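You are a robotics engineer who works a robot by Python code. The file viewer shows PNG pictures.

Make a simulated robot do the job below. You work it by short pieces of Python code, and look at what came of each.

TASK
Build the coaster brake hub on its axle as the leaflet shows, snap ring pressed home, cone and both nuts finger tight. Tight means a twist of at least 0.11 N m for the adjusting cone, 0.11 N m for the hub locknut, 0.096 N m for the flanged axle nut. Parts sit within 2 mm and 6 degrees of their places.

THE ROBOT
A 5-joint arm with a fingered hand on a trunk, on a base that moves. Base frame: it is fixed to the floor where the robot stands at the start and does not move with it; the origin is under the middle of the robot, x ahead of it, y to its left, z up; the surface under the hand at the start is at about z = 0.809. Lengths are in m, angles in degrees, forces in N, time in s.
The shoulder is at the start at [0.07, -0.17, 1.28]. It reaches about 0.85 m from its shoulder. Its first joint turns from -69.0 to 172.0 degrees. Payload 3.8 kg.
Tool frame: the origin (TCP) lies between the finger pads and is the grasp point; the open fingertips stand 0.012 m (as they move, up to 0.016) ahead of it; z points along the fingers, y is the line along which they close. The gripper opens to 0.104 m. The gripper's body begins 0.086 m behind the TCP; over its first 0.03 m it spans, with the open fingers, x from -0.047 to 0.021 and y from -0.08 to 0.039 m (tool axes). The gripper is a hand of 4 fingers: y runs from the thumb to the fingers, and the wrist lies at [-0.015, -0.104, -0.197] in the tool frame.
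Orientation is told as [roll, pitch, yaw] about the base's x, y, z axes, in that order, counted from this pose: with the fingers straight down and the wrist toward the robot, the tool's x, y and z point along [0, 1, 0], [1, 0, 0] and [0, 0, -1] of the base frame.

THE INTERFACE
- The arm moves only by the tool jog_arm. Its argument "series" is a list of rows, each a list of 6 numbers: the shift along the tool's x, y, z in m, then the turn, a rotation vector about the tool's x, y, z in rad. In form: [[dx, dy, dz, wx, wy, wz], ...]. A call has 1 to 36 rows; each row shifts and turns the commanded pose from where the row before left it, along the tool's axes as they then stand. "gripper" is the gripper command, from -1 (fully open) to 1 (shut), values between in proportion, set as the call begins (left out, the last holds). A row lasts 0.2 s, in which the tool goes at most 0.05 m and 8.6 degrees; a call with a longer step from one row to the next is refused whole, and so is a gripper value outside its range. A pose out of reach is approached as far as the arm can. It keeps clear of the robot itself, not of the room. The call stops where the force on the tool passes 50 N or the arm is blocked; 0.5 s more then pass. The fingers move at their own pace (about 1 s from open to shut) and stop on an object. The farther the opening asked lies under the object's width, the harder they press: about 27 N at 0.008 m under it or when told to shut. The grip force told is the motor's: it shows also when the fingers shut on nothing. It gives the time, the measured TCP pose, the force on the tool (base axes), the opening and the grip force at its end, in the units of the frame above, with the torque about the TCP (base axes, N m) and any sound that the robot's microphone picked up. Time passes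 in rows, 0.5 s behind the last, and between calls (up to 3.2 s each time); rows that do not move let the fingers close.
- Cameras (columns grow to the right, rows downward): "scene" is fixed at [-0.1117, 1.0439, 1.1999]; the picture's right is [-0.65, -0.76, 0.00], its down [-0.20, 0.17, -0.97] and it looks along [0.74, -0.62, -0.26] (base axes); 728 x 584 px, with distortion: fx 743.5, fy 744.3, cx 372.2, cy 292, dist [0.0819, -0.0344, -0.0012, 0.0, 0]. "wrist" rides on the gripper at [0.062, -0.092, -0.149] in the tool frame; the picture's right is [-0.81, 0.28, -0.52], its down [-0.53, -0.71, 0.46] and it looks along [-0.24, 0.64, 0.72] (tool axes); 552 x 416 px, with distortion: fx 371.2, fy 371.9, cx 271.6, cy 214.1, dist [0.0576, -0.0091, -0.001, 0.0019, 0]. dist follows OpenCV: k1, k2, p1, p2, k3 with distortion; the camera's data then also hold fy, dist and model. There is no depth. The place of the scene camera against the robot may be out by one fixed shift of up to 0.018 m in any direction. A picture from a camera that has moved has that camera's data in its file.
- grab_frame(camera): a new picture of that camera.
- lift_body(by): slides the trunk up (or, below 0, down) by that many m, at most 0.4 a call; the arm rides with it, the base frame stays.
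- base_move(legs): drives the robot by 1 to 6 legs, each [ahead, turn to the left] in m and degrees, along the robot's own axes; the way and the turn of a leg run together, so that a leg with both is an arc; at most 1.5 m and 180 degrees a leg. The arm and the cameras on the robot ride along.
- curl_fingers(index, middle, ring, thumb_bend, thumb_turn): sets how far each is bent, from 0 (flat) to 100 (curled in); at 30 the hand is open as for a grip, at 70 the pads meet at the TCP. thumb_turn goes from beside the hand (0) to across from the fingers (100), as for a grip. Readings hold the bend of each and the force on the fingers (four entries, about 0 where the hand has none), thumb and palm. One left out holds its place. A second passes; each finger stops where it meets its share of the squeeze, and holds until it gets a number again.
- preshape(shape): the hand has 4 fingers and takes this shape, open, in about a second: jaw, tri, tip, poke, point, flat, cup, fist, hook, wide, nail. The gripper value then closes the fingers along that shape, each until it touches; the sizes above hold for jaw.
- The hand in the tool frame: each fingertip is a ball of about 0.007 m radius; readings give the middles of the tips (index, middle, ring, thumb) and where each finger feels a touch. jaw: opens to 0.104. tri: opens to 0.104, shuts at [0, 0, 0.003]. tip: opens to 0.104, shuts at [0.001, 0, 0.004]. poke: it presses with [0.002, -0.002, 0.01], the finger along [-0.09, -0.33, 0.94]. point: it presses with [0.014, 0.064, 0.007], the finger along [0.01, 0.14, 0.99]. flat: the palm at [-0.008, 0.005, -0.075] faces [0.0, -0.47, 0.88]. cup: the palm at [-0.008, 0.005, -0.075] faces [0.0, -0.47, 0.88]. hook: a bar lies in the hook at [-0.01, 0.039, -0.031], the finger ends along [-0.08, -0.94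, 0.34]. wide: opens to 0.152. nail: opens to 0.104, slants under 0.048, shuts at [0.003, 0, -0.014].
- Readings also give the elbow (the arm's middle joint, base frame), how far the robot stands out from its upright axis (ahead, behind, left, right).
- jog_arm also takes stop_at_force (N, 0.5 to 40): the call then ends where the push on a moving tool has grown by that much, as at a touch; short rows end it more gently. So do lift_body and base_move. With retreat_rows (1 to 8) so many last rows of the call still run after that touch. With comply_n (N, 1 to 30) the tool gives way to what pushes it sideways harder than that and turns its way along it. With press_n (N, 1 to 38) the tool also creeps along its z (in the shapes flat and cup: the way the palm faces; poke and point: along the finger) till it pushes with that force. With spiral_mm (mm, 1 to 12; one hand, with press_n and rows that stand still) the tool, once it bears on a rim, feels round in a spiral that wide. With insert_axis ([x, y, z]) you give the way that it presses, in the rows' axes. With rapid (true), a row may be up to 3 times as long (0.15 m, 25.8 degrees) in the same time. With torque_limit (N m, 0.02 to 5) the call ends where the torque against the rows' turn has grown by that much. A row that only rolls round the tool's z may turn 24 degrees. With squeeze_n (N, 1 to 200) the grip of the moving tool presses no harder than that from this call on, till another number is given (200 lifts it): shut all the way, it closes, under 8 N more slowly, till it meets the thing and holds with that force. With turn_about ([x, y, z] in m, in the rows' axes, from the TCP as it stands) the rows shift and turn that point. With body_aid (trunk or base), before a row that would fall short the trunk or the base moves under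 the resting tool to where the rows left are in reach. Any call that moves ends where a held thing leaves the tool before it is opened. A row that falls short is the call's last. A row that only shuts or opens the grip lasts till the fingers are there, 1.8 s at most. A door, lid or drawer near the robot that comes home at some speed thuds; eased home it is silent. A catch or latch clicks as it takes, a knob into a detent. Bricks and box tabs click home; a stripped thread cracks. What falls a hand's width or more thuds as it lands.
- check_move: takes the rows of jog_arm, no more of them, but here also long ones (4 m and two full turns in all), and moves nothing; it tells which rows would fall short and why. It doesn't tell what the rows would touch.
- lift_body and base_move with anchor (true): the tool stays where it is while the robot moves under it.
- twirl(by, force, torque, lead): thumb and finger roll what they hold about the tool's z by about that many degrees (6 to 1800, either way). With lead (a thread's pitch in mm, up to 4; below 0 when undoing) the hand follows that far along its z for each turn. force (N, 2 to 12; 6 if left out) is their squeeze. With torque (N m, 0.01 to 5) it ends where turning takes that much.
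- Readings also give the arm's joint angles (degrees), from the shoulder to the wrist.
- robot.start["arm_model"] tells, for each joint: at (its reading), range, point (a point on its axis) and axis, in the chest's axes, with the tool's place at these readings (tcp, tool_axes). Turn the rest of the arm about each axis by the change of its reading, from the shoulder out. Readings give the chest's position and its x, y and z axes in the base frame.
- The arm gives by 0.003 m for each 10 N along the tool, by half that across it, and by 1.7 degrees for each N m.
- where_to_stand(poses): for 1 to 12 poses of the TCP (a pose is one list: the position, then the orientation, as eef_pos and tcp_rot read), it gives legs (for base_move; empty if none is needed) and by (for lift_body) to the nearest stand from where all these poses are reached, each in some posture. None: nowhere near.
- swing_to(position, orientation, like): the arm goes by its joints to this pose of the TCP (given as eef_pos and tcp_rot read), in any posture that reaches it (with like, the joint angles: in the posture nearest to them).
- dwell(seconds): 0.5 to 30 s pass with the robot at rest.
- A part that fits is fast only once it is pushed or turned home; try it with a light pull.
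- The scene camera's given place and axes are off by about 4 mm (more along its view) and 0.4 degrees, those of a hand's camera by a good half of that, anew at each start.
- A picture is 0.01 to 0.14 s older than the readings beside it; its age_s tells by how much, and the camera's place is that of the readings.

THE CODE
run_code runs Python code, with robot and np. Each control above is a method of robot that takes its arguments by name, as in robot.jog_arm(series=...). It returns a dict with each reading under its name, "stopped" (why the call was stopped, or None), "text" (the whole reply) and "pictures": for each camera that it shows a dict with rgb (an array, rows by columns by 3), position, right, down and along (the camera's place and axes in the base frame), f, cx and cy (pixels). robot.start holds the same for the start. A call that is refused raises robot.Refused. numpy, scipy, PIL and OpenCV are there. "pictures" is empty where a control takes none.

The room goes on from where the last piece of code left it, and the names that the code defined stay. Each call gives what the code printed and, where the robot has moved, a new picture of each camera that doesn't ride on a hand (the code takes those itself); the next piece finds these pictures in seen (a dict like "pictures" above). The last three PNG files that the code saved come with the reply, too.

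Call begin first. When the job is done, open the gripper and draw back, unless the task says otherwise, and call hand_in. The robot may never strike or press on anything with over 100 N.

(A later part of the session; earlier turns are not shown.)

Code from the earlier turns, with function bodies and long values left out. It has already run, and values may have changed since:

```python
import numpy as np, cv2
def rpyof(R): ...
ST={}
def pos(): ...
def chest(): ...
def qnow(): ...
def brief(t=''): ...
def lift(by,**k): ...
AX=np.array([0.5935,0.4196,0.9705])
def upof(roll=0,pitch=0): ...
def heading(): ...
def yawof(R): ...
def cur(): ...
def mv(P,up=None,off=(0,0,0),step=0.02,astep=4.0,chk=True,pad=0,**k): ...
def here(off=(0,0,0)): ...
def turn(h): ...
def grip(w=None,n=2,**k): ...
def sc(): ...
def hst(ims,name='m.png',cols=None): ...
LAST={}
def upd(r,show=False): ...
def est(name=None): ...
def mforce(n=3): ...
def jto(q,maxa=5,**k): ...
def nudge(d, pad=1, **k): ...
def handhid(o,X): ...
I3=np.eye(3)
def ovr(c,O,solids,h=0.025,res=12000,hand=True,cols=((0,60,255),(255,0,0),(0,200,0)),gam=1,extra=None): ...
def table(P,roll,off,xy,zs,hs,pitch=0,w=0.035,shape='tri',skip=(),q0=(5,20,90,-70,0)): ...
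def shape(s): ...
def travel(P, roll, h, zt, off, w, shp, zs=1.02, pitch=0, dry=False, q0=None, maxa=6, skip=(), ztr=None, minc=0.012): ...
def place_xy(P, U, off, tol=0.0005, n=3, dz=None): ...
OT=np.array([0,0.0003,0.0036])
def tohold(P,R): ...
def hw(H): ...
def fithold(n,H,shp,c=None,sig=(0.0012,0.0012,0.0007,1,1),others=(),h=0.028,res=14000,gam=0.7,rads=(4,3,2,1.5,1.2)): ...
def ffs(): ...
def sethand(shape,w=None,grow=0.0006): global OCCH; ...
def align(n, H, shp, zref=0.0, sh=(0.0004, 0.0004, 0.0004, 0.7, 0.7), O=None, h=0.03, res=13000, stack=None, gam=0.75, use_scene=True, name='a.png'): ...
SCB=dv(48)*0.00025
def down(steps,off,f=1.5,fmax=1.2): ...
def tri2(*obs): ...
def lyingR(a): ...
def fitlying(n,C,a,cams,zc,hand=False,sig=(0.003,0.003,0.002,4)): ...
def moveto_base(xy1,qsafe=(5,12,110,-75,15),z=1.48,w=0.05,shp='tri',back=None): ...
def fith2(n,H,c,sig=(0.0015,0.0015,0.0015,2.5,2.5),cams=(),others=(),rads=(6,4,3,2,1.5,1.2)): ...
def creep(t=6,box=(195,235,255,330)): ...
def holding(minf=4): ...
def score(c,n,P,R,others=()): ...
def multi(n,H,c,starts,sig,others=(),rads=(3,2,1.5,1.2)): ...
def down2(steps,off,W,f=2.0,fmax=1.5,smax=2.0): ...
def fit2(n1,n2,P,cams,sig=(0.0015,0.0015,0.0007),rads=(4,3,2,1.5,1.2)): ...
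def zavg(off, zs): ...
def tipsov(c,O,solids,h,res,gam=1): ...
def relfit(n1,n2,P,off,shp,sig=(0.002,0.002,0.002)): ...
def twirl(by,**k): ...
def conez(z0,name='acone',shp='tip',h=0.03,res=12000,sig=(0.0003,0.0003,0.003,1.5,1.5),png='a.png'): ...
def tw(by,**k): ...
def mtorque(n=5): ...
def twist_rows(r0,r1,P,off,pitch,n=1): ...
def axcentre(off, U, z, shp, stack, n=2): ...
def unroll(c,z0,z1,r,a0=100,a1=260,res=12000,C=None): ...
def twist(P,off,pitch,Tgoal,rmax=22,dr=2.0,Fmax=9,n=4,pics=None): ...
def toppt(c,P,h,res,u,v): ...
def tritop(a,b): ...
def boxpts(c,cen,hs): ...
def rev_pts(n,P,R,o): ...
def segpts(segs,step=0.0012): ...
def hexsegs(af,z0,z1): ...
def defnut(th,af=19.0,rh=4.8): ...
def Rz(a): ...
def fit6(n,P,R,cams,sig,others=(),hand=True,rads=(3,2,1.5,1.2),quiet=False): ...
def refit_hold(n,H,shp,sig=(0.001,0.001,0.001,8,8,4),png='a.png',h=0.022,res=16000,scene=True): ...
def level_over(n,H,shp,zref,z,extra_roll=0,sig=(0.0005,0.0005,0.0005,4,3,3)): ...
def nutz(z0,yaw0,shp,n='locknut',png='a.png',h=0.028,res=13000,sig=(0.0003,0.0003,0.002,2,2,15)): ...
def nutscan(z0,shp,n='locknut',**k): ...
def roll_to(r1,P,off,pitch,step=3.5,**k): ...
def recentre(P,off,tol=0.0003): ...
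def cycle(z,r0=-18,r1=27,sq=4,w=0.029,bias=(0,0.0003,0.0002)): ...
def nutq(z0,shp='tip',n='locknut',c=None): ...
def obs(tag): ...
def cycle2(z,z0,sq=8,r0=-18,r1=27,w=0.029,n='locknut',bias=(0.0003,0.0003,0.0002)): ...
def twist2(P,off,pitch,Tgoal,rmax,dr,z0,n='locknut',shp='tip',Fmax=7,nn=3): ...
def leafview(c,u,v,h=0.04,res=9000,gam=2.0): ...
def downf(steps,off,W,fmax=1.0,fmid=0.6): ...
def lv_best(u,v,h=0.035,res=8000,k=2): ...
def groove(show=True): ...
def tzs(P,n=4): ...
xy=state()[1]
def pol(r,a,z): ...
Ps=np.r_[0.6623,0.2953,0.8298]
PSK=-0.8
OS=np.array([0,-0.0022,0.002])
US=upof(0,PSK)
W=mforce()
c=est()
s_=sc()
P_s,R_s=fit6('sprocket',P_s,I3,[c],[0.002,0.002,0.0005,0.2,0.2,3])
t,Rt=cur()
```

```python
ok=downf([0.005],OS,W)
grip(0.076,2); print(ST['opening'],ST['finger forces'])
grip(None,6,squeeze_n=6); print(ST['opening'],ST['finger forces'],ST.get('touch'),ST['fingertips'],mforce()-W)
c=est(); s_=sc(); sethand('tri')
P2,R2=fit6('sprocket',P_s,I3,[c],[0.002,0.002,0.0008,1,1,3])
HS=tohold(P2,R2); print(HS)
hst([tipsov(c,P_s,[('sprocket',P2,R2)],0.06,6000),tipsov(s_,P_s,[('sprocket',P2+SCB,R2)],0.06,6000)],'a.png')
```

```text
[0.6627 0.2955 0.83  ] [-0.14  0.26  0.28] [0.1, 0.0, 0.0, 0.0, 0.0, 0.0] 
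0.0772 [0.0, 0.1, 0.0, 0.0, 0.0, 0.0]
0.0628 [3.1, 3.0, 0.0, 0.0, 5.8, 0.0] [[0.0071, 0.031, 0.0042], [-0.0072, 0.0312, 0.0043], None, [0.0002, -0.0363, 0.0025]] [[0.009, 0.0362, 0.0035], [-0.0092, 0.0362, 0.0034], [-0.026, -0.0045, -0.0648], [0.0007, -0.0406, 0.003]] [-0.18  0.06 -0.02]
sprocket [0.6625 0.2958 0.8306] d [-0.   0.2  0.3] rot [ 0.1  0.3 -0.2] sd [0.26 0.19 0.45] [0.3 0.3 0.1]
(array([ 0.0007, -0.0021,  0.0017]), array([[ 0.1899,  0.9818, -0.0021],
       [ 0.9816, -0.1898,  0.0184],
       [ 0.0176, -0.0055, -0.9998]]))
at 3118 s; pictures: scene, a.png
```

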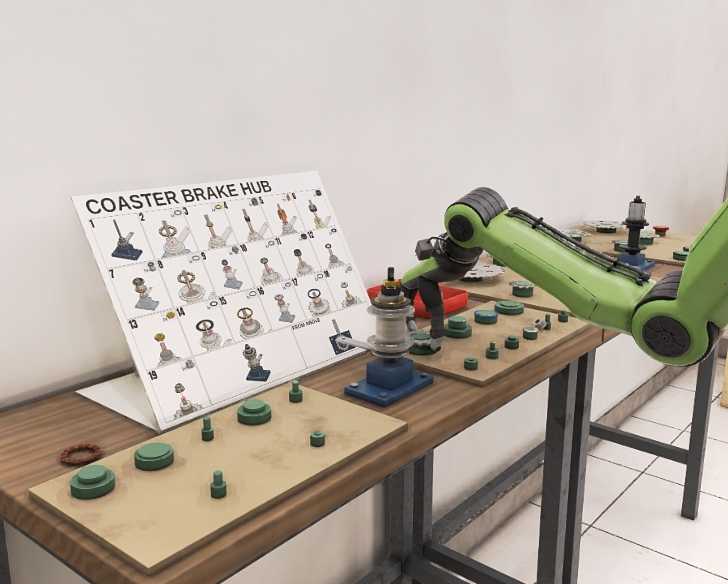

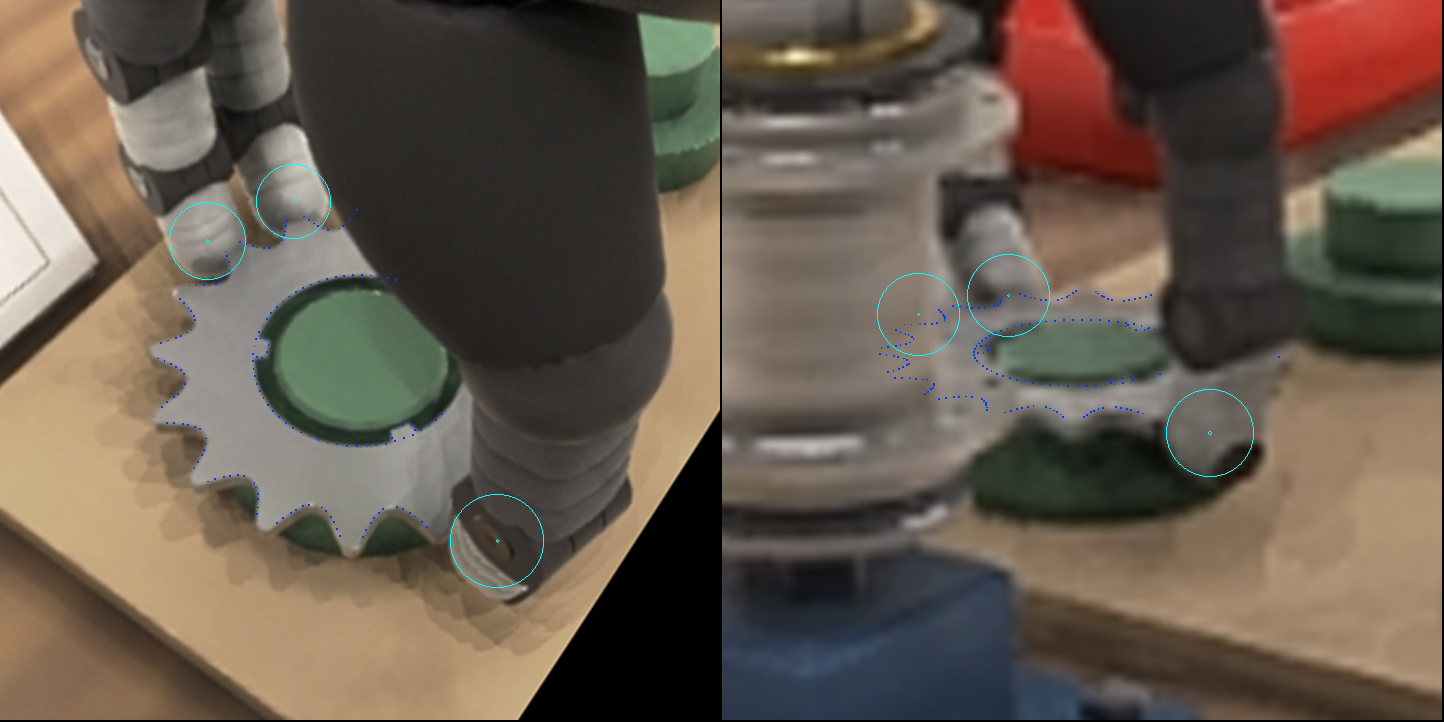

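```python
def touchavg(n=6):
    T=[];F=[];Q=[]
    for i in range(n):
        upd(robot.dwell(seconds=0.5)); tc=ST.get('touch') or [None]*4
        T.append([t if t else [np.nan]*3 for t in tc]); F.append(ST['finger forces']); Q.append(ST['fingertips'])
    import warnings
    with warnings.catch_warnings():
        warnings.simplefilter('ignore'); m=np.nanmean(np.array(T,float),0)
    print('touch',np.round(m*1e3,1).tolist(),'tips',np.round(np.mean(Q,0)*1e3,1)[[0,1,3]].tolist(),'f',np.round(np.mean(F,0),1),'op',ST['opening'])
    return m
touchavg()
lift(0.003); lift(0.004); print(mforce()-W)
touchavg()
def holdfit(n,H,shp,sig=(0.001,0.001,0.0015,2,2,3),scene=False):
    c=est(); sethand(shp); P,R=hw(H)
    P2,R2=fit6(n,P,R,[c],list(sig),quiet=True); H2=tohold(P2,R2)
    print('hold',np.round(H2[0]*1e3,1),'axis',np.round(np.degrees(H2[1][:2,2]),1),'world tilt',np.round(np.degrees(R2[:2,2]),1),'yaw %.1f'%np.degrees(np.arctan2(R2[1,0],R2[0,0])),np.round(P2,4))
    return H2,c,P2,R2
HS,c,P2,R2=holdfit('sprocket',HS,'tri')
upd(robot.dwell(seconds=15))
HS,c,P2,R2=holdfit('sprocket',HS,'tri')
touchavg()
hst([tipsov(c,P2,[('sprocket',P2,R2)],0.06,6000),tipsov(sc(),P2,[('sprocket',P2+SCB,R2)],0.06,6000)],'a.png')
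```

```text
touch [[6.6, 31.0, 4.0], [-8.3, 31.3, 3.7], [nan, nan, nan], [0.2, -36.3, 2.9]] tips [[9.0, 36.2, 3.5], [-9.2, 36.2, 3.4], [0.7, -40.6, 3.0]] f [3.2 3.  0.1 0.  5.9 0.1] op 0.0628
[-0.44  0.26 -0.31]
touch [[7.7, 30.9, 4.2], [-7.8, 31.1, 3.9], [nan, nan, nan], [-0.4, -35.8, 3.2]] tips [[9.0, 36.3, 3.6], [-9.2, 36.2, 3.4], [-0.3, -40.9, 3.0]] f [2.6 3.2 0.  0.1 5.7 0. ] op 0.0626
hold [ 1.1 -2.   2. ] axis [0.9 1. ] world tilt [0.4 1. ] yaw -0.5 [0.6628 0.2964 0.837 ]
hold [ 0.8 -2.2  1.6] axis [-0.7  0.8] world tilt [-0.1 -0.6] yaw -0.3 [0.6625 0.2962 0.8373]
touch [[7.6, 31.0, 4.2], [-8.0, 30.7, 3.8], [nan, nan, nan], [-0.6, -35.9, 3.0]] tips [[8.8, 35.5, 3.4], [-9.2, 36.2, 3.4], [-0.2, -40.6, 2.7]] f [3.  3.2 0.1 0.  6.  0. ] op 0.0621
at 3144 s; pictures: scene, a.png
```

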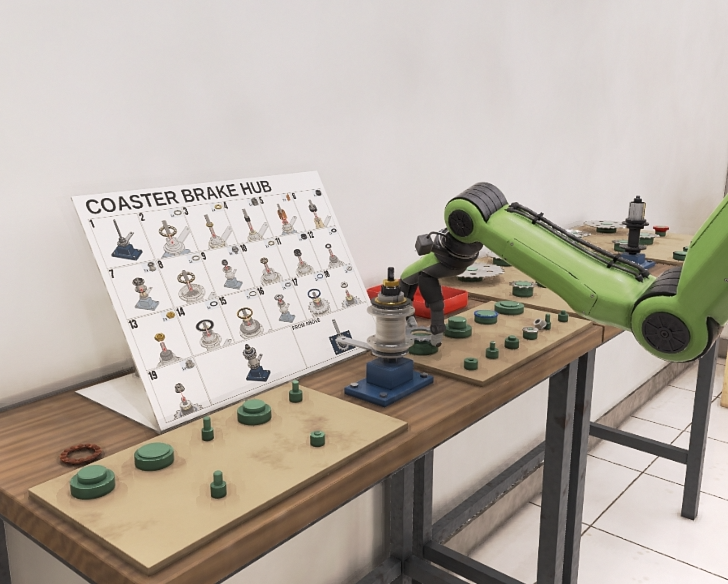

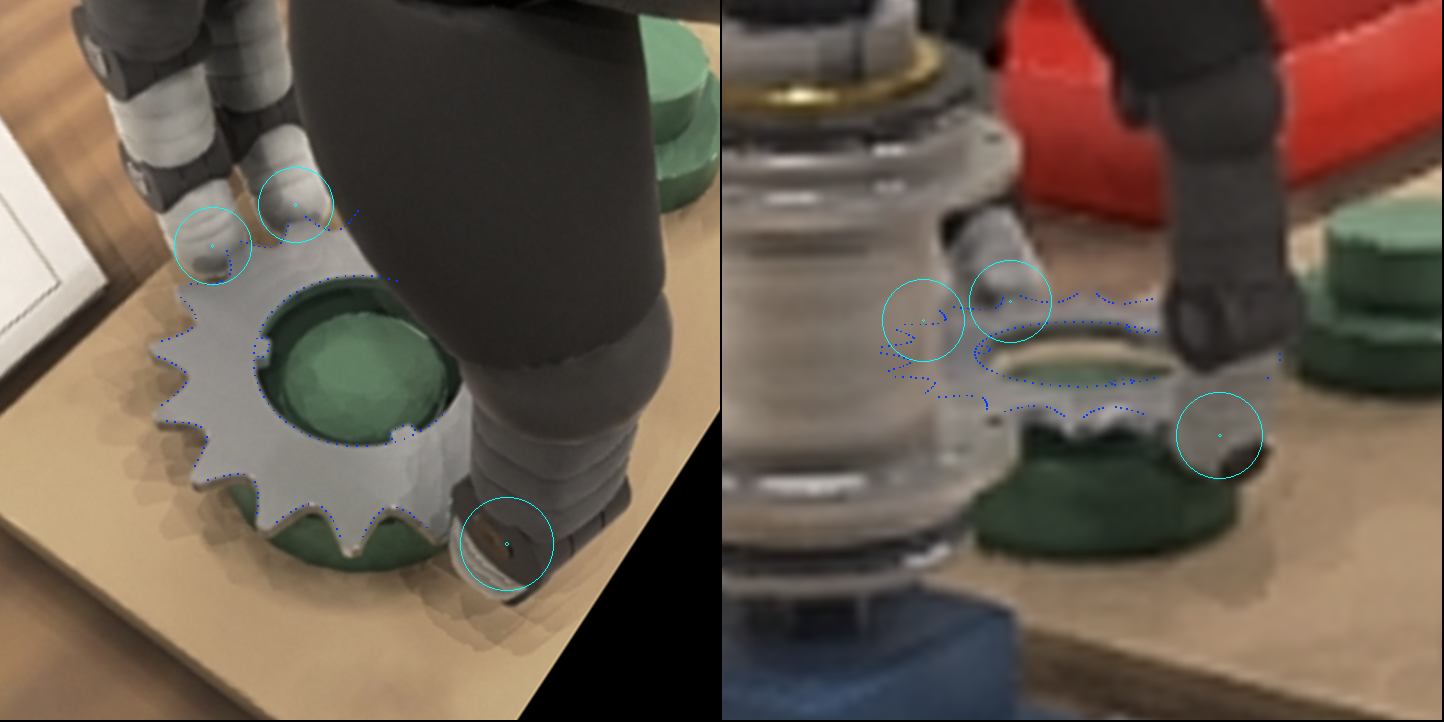

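```python
HS=(np.array([0.0008,-0.0021,0.002]),HS[1])
print(yawof(cur()[1]))
for h_,zt in ((39,1.41),(40,1.42),(41,1.435)):
    s=travel(np.r_[AX[:2],0.992],0,h_,zt,HS[0],0.063,'tri',zs=1.0,pitch=PSK,dry=True)
for x in s: print(round(x[0],1),round(x[2],3),np.round(x[3]))
```

```text
-11.100000000000001
travel (0.0344, (34.4, 'thumb0', 'axle'), (0.124, 'wrist-axle'), [0.595, 0.418, 1.002]) 1.002 psi -11.8 q [1.0, 31.0, 112.0, -90.0, 57.0] end (0.0296, (29.6, 'thumb0', 'axle'), (0.117, 'wrist-axle'))
travel (0.0344, (34.4, 'thumb0', 'axle'), (0.124, 'wrist-axle'), [0.595, 0.418, 1.002]) 1.002 psi -12.3 q [-1.0, 32.0, 111.0, -88.0, 59.0] end (0.0296, (29.6, 'thumb0', 'axle'), (0.117, 'wrist-axle'))
travel (0.0344, (34.4, 'thumb0', 'axle'), (0.124, 'wrist-axle'), [0.595, 0.418, 1.002]) 1.002 psi -11.9 q [-3.0, 32.0, 109.0, -85.0, 61.0] end (0.0296, (29.6, 'thumb0', 'axle'), (0.117, 'wrist-axle'))
16.4 1.227 [ 23.  17.  92. -81.  26.]
16.4 1.443 [ 23.  17.  92. -81.  26.]
16.4 1.443 [ 10.  25. 101. -83.  43.]
28.7 1.443 [ 10.  25. 101. -83.  43.]
28.7 1.443 [ -3.  32. 109. -85.  61.]
41.0 1.443 [ -3.  32. 109. -85.  61.]
41 1.435 [ -3.  32. 109. -85.  61.]
at 3144 s; pictures: none, as the robot has not moved
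```

```python
def run_seq(s,wmin,maxa=4):
    zc=s[0][2]
    def okk(tag):
        ff=ST['finger forces']; good=(not ST['stopped']) and ST['opening']>wmin and ff[4]>1.5
        print(tag,ST['opening'],ff,'' if good else 'BAD '+str(ST['stopped'])); return good
    for hh,_,zz,qq in s[1:]:
        if zz>zc+0.002:
            lift(zz-chest()[0][2]); zc=zz
            if not okk('up'): return False
        if np.abs(qq-qnow()).max()>1.0:
            jto(qq,maxa)
            if not okk('arm'): return False
        if abs(hh-heading())>1.2:
            turn(hh)
            if not okk('turn'): return False
        if zz<zc-0.002:
            lift(zz-chest()[0][2]); zc=zz
            if not okk('down'): return False
    return True
grip(None,2,squeeze_n=7); touchavg(2)
s=travel(np.r_[AX[:2],0.992],0,39,1.415,HS[0],0.063,'tri',zs=1.0,pitch=PSK,dry=True)
ok=run_seq(s,0.055); brief()
if ok:
    HS,c,P2,R2=holdfit('sprocket',HS,'tri'); touchavg(3)
    hst([tipsov(c,P2,[('sprocket',P2,R2)],0.06,6000),tipsov(sc(),P2,[('sprocket',P2+SCB,R2)],0.06,6000)],'a.png')
```

```text
touch [[6.8, 31.0, 3.8], [-8.0, 31.0, 3.7], [nan, nan, nan], [0.0, -35.7, 3.0]] tips [[8.8, 35.5, 3.4], [-9.2, 36.2, 3.4], [1.0, -41.0, 3.2]] f [3.  3.6 0.  0.  6.4 0. ] op 0.062
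travel (0.0344, (34.4, 'thumb0', 'axle'), (0.124, 'wrist-axle'), [0.595, 0.418, 1.002]) 1.002 psi -11.1 q [0.0, 31.0, 112.0, -89.0, 56.0] end (0.0296, (29.6, 'thumb0', 'axle'), (0.117, 'wrist-axle'))
up 0.0623 [3.0, 3.8, 0.0, 0.1, 6.6, 0.0] 
arm 0.0623 [3.1, 3.7, 0.1, 0.0, 6.6, 0.0] 
turn 0.0623 [2.9, 3.6, 0.1, 0.1, 6.5, 0.0] 
down 0.0623 [2.9, 3.7, 0.0, 0.1, 6.5, 0.0] 
 t 3153.3 p [0.5954, 0.4149, 0.9935] rpy [0.0, -0.7, -11.3] F [-0.4, -1.2, -0.2] T [-0.01, 0.0, 0.01] op 0.0623 g 6.8 q [0.0, 30.7, 111.4, -88.3, 56.5] base [0.0032, 0.421, 38.6] cz 1.4164
hold [ 0.8 -2.3  1.4] axis [-0.3  0.9] world tilt [ 0.1 -0.3] yaw -0.3 [0.5931 0.4154 0.9926]
touch [[7.9, 31.0, 3.9], [-8.5, 30.9, 3.9], [nan, nan, nan], [-0.0, -36.1, 2.9]] tips [[8.8, 35.5, 3.4], [-9.2, 36.2, 3.4], [1.0, -41.0, 3.2]] f [2.9 3.7 0.1 0.1 6.5 0.1] op 0.0623
at 3155 s; pictures: scene, a.png
```

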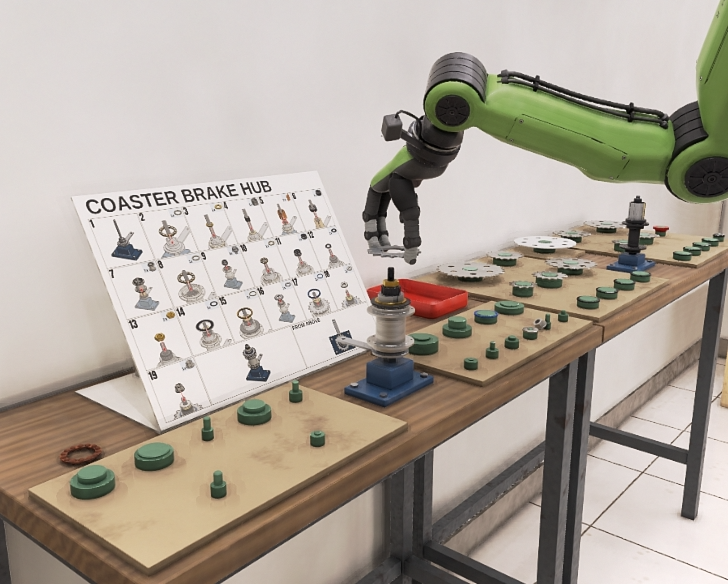

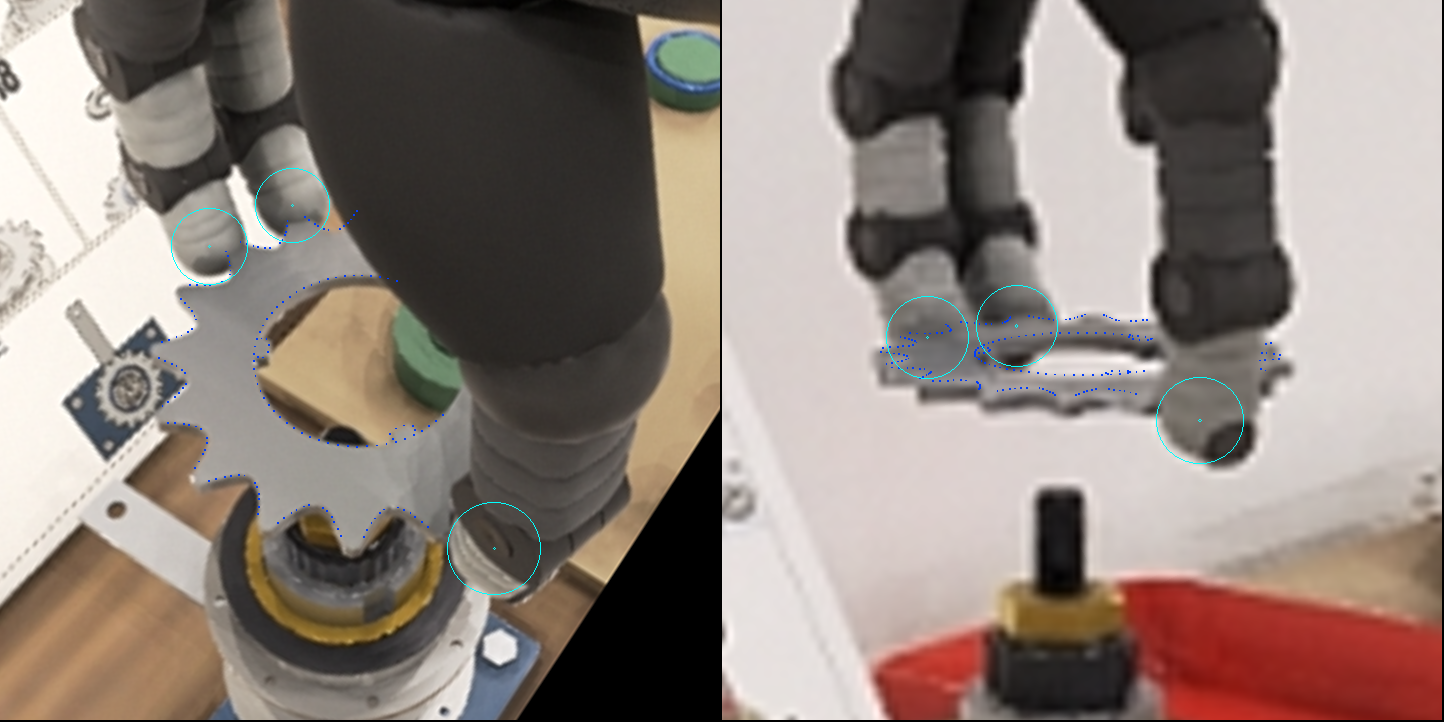

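```python
mv(np.r_[AX[:2],0.990],US,HS[0],1); place_xy(np.r_[AX[:2],0.990],US,HS[0])
HS,c,P2,R2=holdfit('sprocket',HS,'tri')
W=(mforce()+mforce())/2
ok=downf([0.016,0.012,0.008],HS[0],W,fmid=9)
e=align('sprocket',HS,'tri',0.0,h=0.04,res=9000); HS=LAST['H']; P2,R2=hw(HS); print('yaw',np.degrees(np.arctan2(R2[1,0],R2[0,0])))
```

```text
hold [ 0.9 -2.5  1.2] axis [-0.4  1. ] world tilt [ 0.2 -0.5] yaw 1.0 [0.5929 0.4201 0.9897]
[0.5928 0.4205 0.9753] [-0.29  0.32 -0.56] [2.9, 3.7, 0.0, 0.0, 6.5, 0.1] 
[0.5932 0.4197 0.9618] [-0.2   0.11 -0.64] [2.9, 3.8, 0.0, 0.0, 6.5, 0.1] 
[0.593  0.4204 0.9535] [-0.29  0.15 -0.22] [2.9, 3.7, 0.0, 0.0, 6.4, 0.1] 
n 48 off [-0.62  0.41] z 0.9533 dhold [ 0.2 -0.2 -0.4] cam [-0.1 -0.  -0.5] axis [ 0.1 -0.2]
yaw 1.0537232982345281
at 3164 s; pictures: scene, a.png
```

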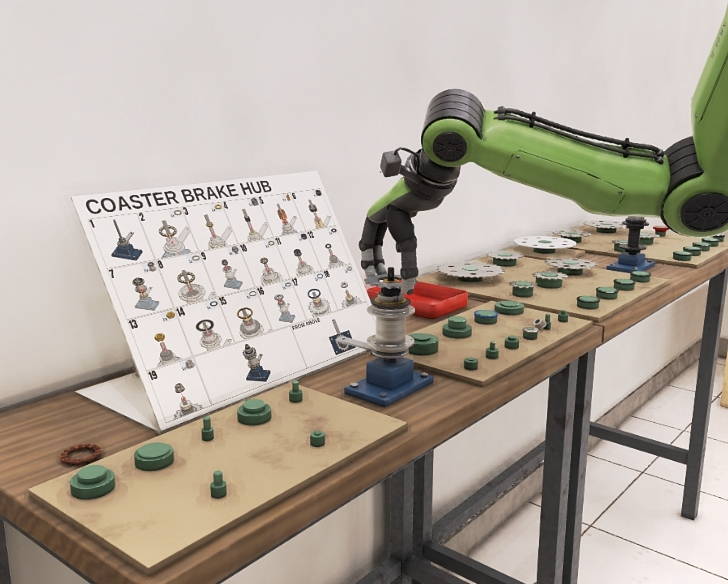

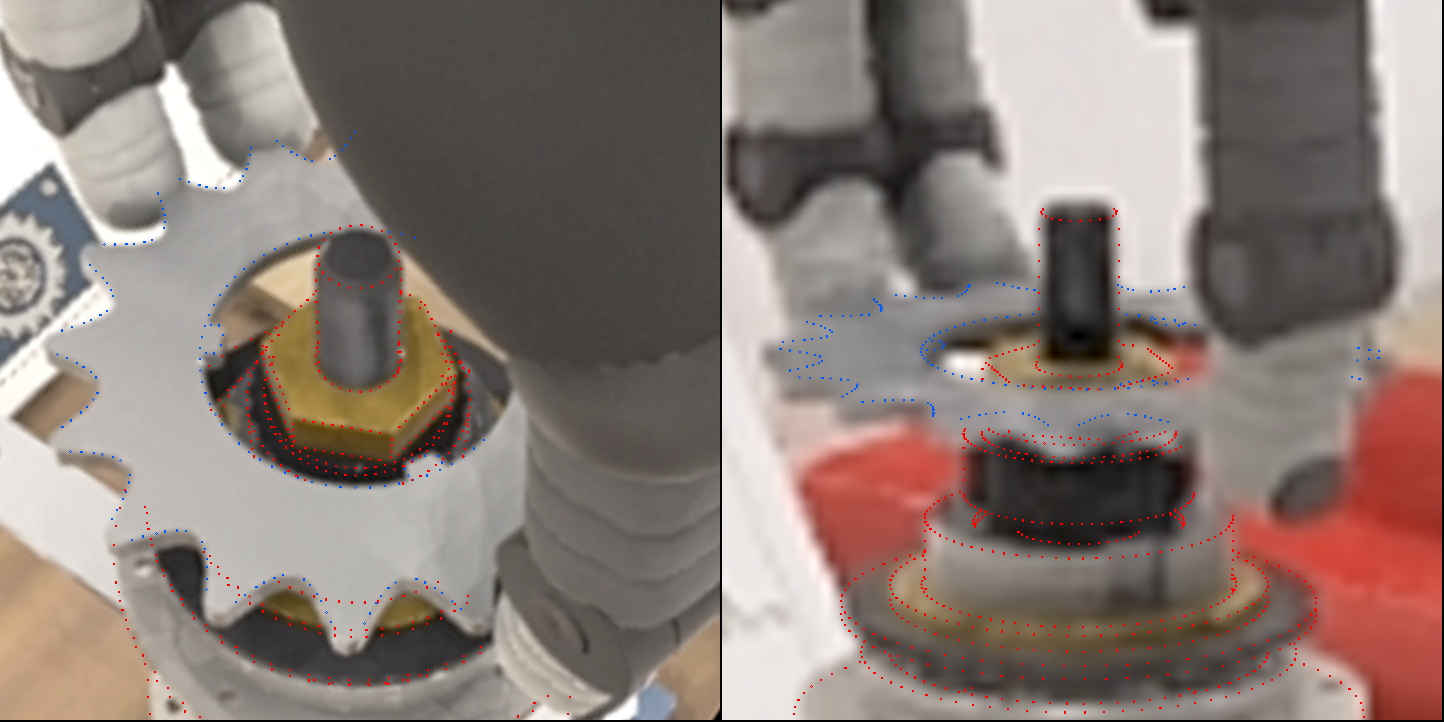

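```python
nudge([0.0006,-0.0004,0])
ok=downf([0.007,0.005],HS[0],W,fmid=9)
def al():
    global HS
    e=align('sprocket',HS,'tri',0.0,h=0.04,res=9000); HS=LAST['H']; P2,R2=hw(HS); print('yaw %.1f'%np.degrees(np.arctan2(R2[1,0],R2[0,0]))); return e
e=al()
if np.abs(e).max()>0.00025:
    nudge(np.r_[-e*0.9,0]); e=al()
```

```text
[0.5957 0.4202 0.9475] [-0.12  0.11 -0.39] [2.9, 3.7, 0.0, 0.0, 6.5, 0.1] 
[0.594  0.4196 0.942 ] [ 0.1   0.26 -0.1 ] [2.9, 3.7, 0.0, 0.1, 6.5, 0.0] 
n 42 off [0.32 0.15] z 0.9421 dhold [-0.   0.   0.1] cam [-0.1  0.2 -0.3] axis [ 0.1 -0.2]
yaw 1.0
n 42 off [0.3 0.2] z 0.9421 dhold [-0.  0.  0.] cam [-0.1  0.2 -0.3] axis [ 0.1 -0.2]
yaw 1.0
at 3169 s; pictures: scene, a.png
```

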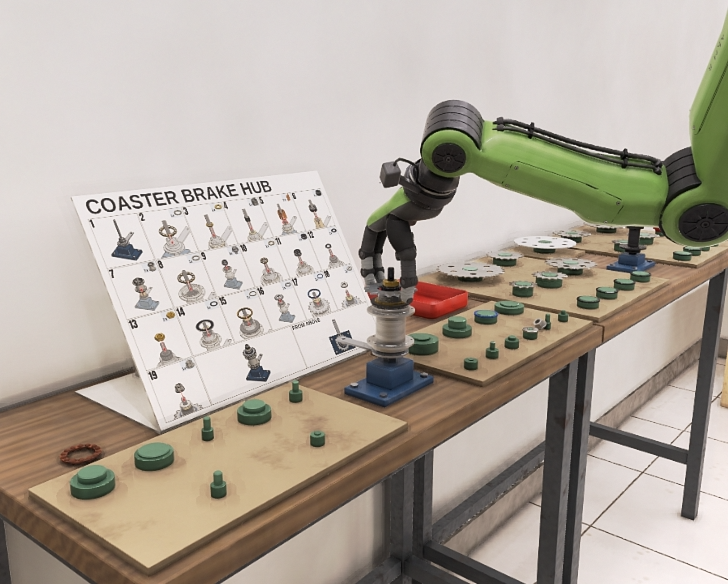

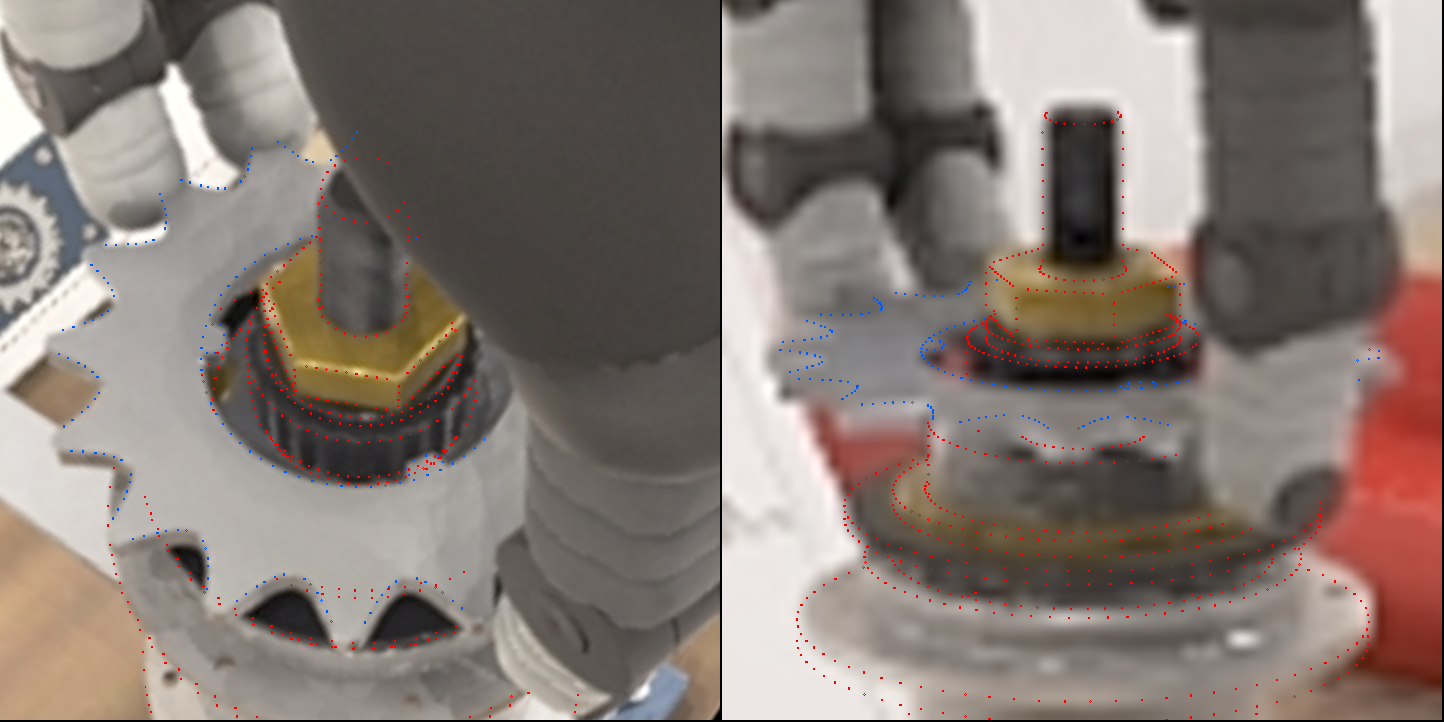

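```python
W=(mforce()+mforce())/2
ok=downf([0.003,0.0015,0.0012,0.0012,0.0012,0.0012],HS[0],W,fmax=1.0,fmid=9)
e=al()
```

```text
[0.5937 0.4203 0.9391] [0.06 0.01 0.32] [2.9, 3.6, 0.0, 0.0, 6.6, 0.0] 
[0.5953 0.4218 0.9392] [-0.29  0.07  0.76] [2.9, 3.8, 0.0, 0.0, 6.5, 0.0] 
[0.5941 0.4213 0.9371] [0.42 0.48 2.38] [2.9, 3.9, 0.1, 0.0, 6.5, 0.1] 
n 39 off [0.61 0.13] z 0.9377 dhold [ 0.1 -0.2  0.5] cam [-0.2 -0.  -0.4] axis [ 0.6 -0.4]
yaw 0.9
at 3174 s; pictures: scene, a.png
```

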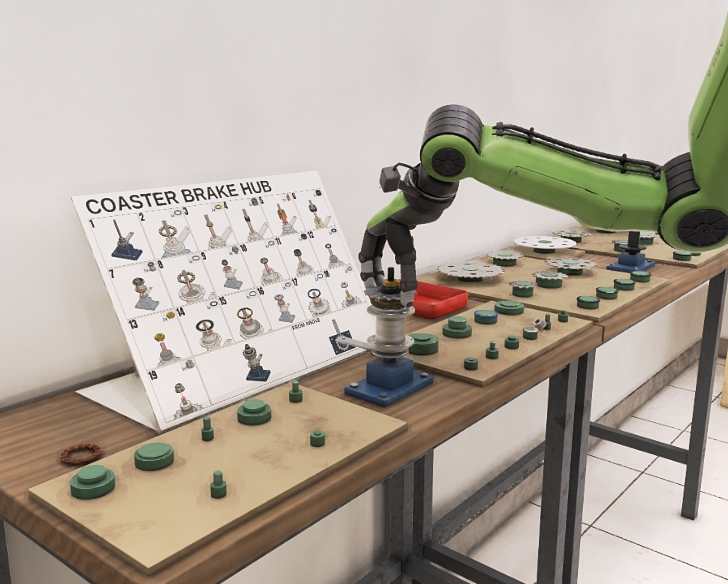

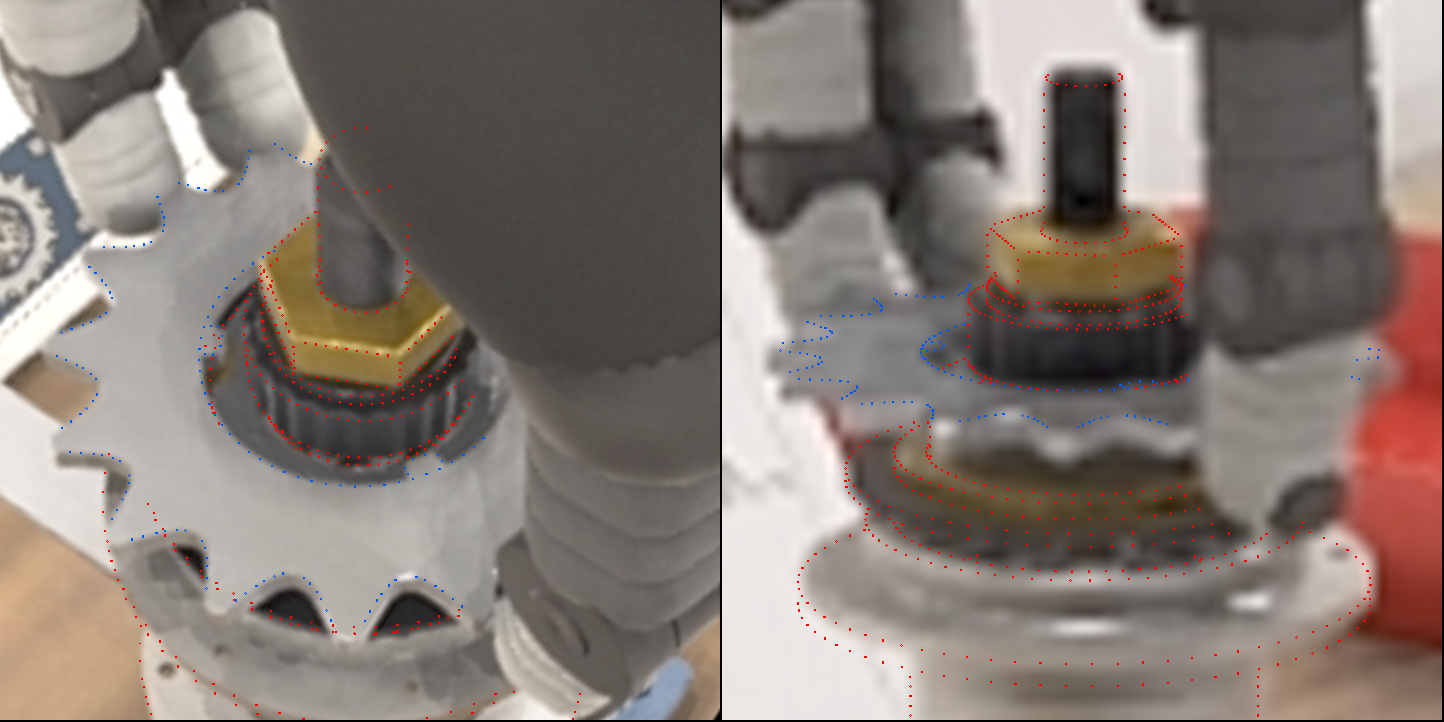

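```python
T1,F1=mtorque(8); p1=pos()
lift(0.0015)
T0,F0=mtorque(8)
dT=T1-T0; dF=F1-F0; Tc=dT-np.cross(np.r_[AX[:2],0.935]-p1,dF)
print(dF,Tc,'contact at',np.round(np.array([-Tc[1],Tc[0]])/dF[2]*1e3,1))
e=al()
nudge(np.r_[-e*1.0,0]); e=al()
```

```text
[ 0.1425 -0.3637  2.28  ] [-0.0063  0.0154  0.0002] contact at [-6.7 -2.8]
n 38 off [0.67 0.39] z 0.9378 dhold [-0.1  0.4 -0.5] cam [-0.1 -0.1 -0.5] axis [0.3 0.1]
yaw 0.9
n 39 off [-0.88 -0.09] z 0.9375 dhold [-0. -0. -0.] cam [-0.   0.1 -0.4] axis [0.2 0.3]
yaw 1.0
at 3183 s; pictures: scene, a.png
```

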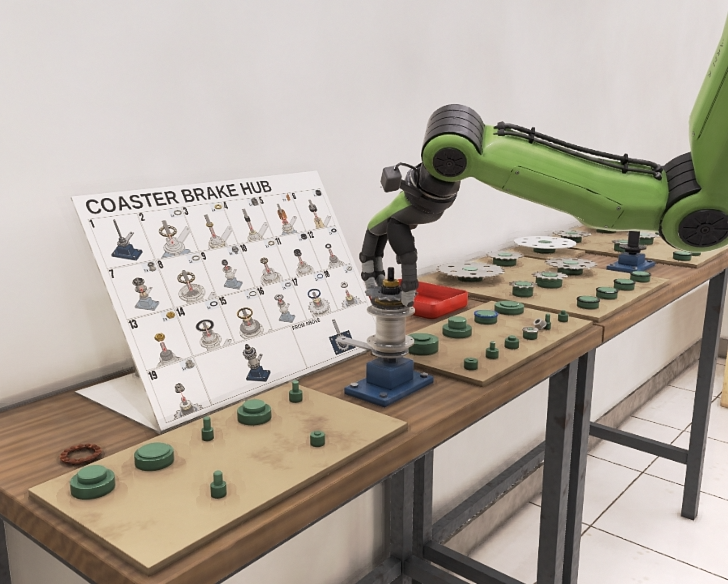

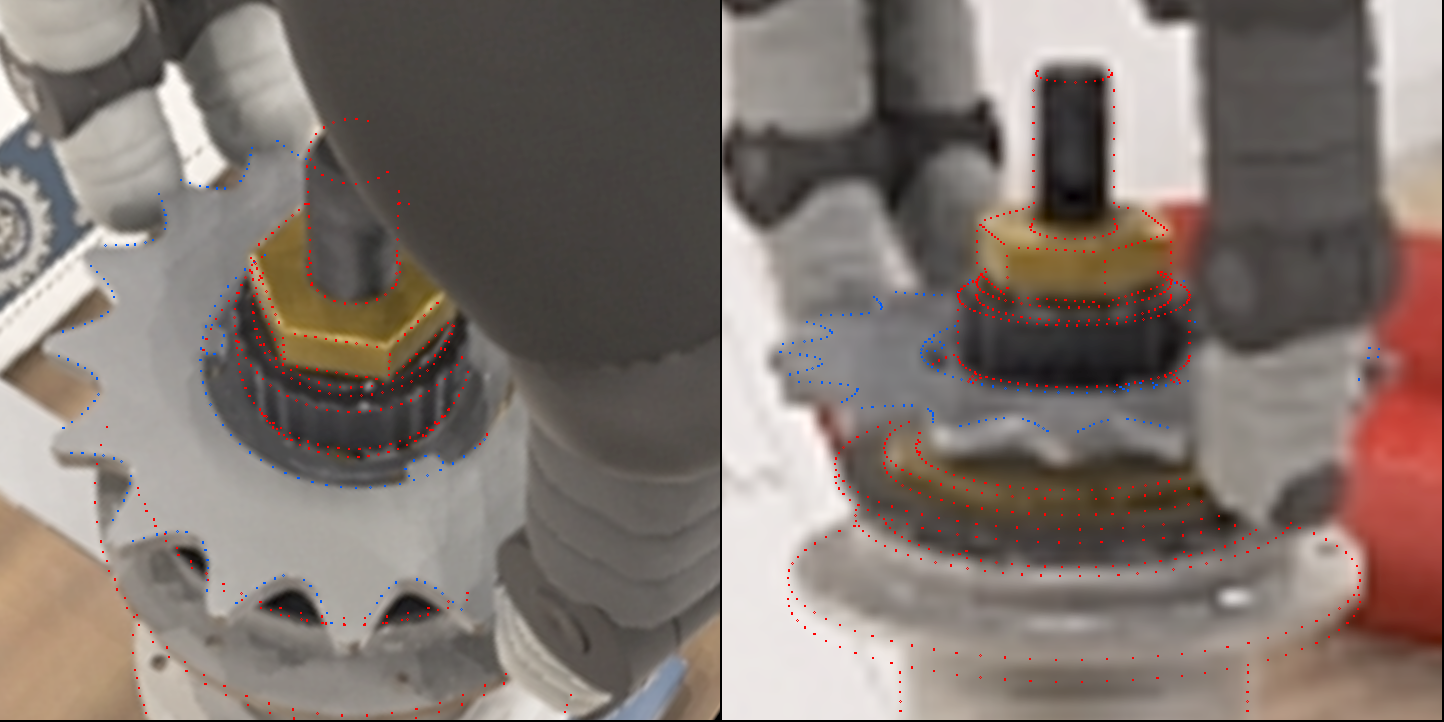

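```python
def creep_to(alf,tol=0.00025,n=8,step=0.00025,tgt=(0,0)):
    for i in range(n):
        e=alf()-np.array(tgt)
        if np.abs(e).max()<tol: return e
        d=np.where(np.abs(e)>tol*0.6,-np.sign(e)*np.minimum(np.abs(e)*0.6,step),0)
        nudge(np.r_[d,0])
    return alf()
e=creep_to(al,step=0.0003); print(e,mforce()-W)
```

```text
n 39 off [-0.88 -0.08] z 0.9375 dhold [-0.  0.  0.] cam [-0.1  0.1 -0.4] axis [0.1 0.3]
yaw 1.0
n 39 off [-0.21 -0.83] z 0.9373 dhold [-0.1  0.   0.1] cam [-0.1  0.  -0.5] axis [-0.1 -0.4]
yaw 0.9
n 39 off [-0.12 -0.64] z 0.9373 dhold [-0.1  0.  -0. ] cam [-0.   0.1 -0.6] axis [-0.1 -0.6]
yaw 0.9
n 39 off [-0.01  0.64] z 0.9379 dhold [ 0.  -0.  -0.1] cam [-0.  -0.  -0.5] axis [0.2 0.2]
yaw 0.9
n 38 off [-0.39 -0.21] z 0.9375 dhold [ 0.   0.1 -0. ] cam [-0.1  0.  -0.4] axis [0.  0.3]
yaw 0.9
n 38 off [-0.37 -0.3 ] z 0.9375 dhold [ 0. -0. -0.] cam [-0.1 -0.  -0.5] axis [-0.   0.4]
yaw 0.9
n 38 off [0.44 0.29] z 0.9371 dhold [ 0.  -0.  -0.1] cam [-0.1 -0.  -0.5] axis [-0.   0.5]
yaw 0.9
n 38 off [0.48 0.17] z 0.9371 dhold [0.1 0.  0. ] cam [-0.2 -0.  -0.5] axis [0.1 0.6]
yaw 0.9
n 39 off [-0.64 -0.2 ] z 0.9375 dhold [-0.  0. -0.] cam [-0.1  0.  -0.4] axis [0.  0.4]
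yaw 0.9
[-0.0006 -0.0002] [ 0.24   0.42  -0.115]
at 3189 s; pictures: scene, a.png
```

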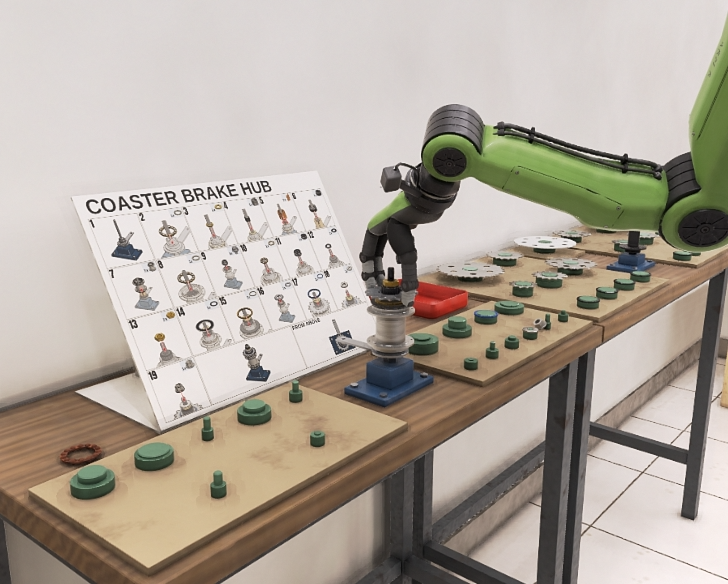

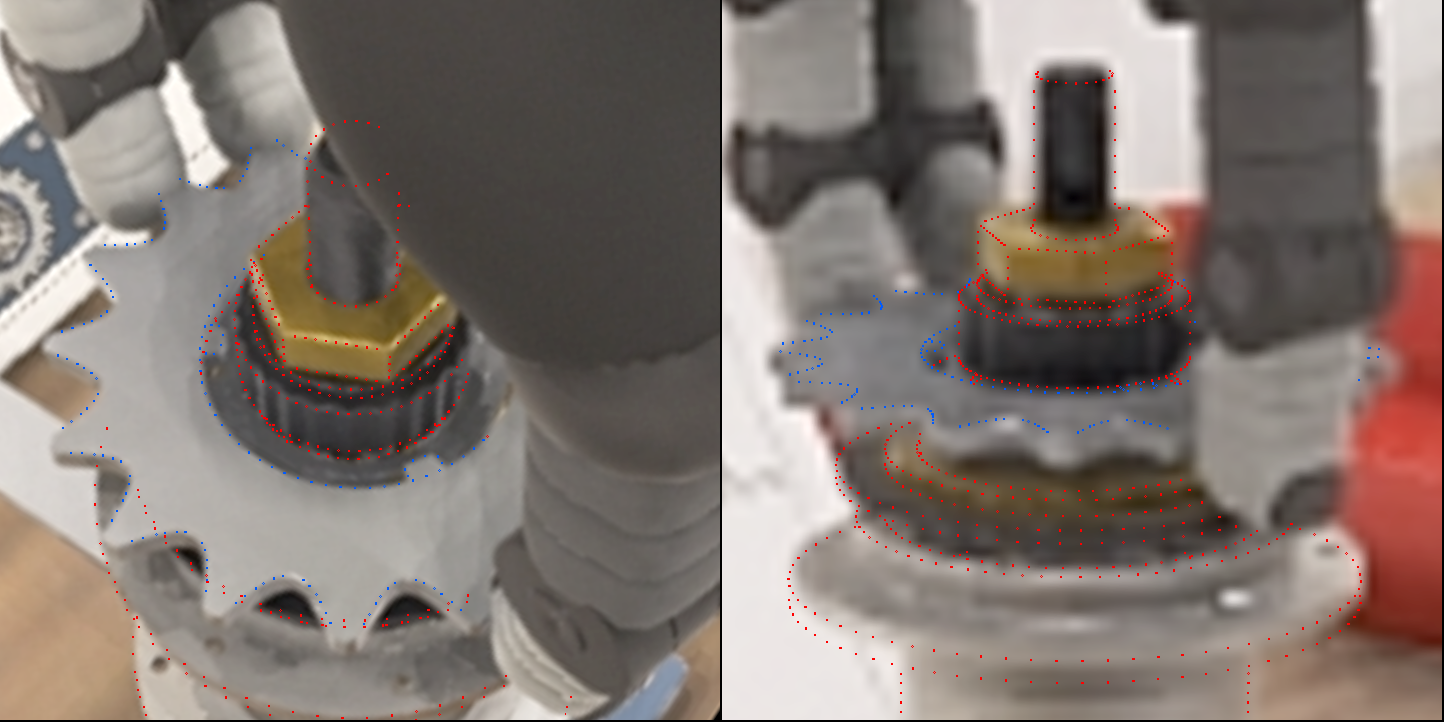

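```python
W=(mforce()+mforce()+mforce())/3
def fz(): return (mforce()+mforce())/2-W
for i in range(4):
    lift(-0.0007); F=fz(); print('down',np.round(F,2))
    if F[2]>1.0: break
e=al()
if F[2]>1.0:
    for i in range(6):
        nudge(np.r_[-e/np.linalg.norm(e)*0.00035,0]); F=fz(); e=al(); print(np.round(F,2))
        if F[2]<0.4: break
```

```text
down [-0.2   0.18 -0.23]
down [-0.29  0.48  0.29]
down [-0.27  0.61 -0.09]
down [-0.56  0.51  0.06]
n 38 off [-0.19 -0.15] z 0.9345 dhold [-0.2  0.1 -0.1] cam [-0.1  0.  -0.5] axis [-0.1  0.5]
yaw 0.9
at 3199 s; pictures: scene, a.png
```

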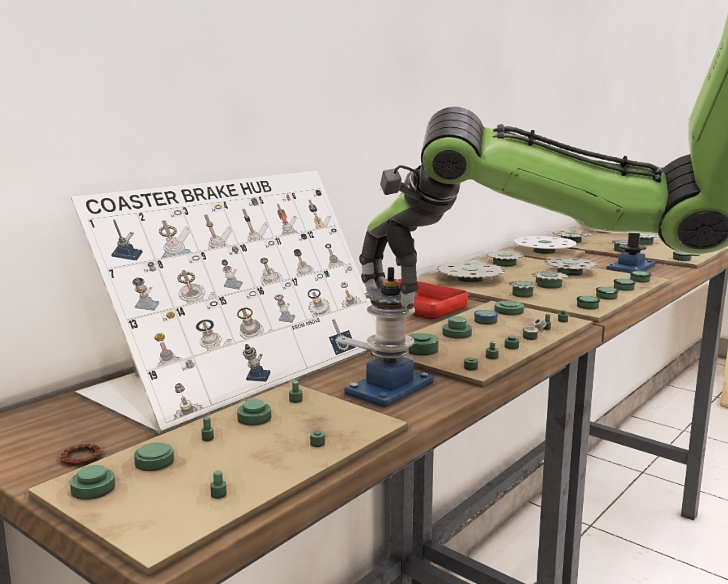

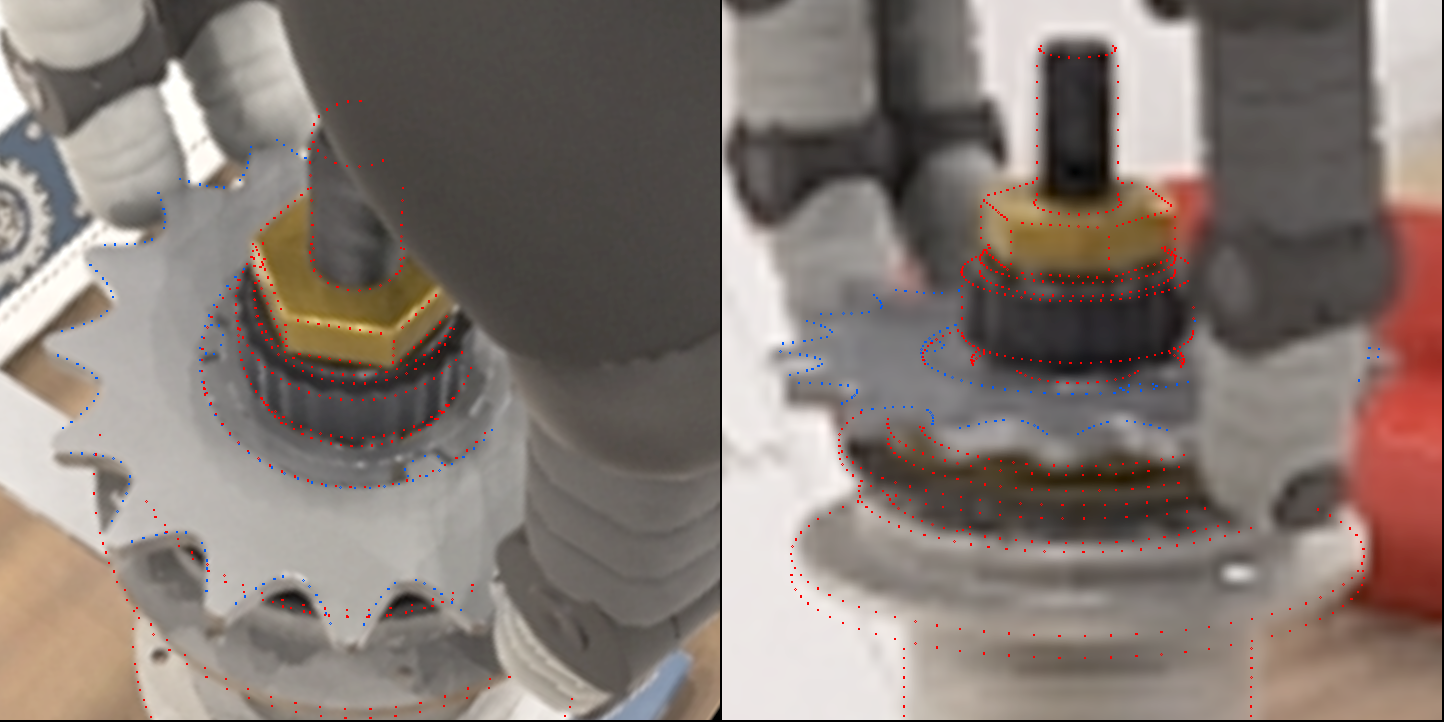

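```python
for d in (0.002,0.0015,0.001,0.0007,0.0007,0.0007,0.0007):
    lift(-d); F=fz(); print('down',np.round(F,2),ST['finger forces'])
    if F[2]>1.2: break
e=al()
```

```text
down [-0.31  0.17  0.01] [3.1, 3.4, 0.1, 0.1, 6.7, 0.1]
down [-0.09 -0.05 -0.1 ] [3.1, 3.6, 0.0, 0.0, 6.7, 0.0]
down [-0.24  0.53  0.17] [3.2, 3.6, 0.0, 0.0, 6.6, 0.1]
down [-0.4   0.18 -0.2 ] [3.1, 3.2, 0.0, 0.0, 6.2, 0.0]
down [-0.31  0.03  1.95] [3.2, 3.7, 0.1, 0.0, 6.6, 0.0]
n 32 off [ 0.21 -0.1 ] z 0.9292 dhold [ 0.3 -0.2  0.2] cam [ 0.   0.2 -0.6] axis [-0.3  0.5]
yaw 1.0
at 3209 s; pictures: scene, a.png
```

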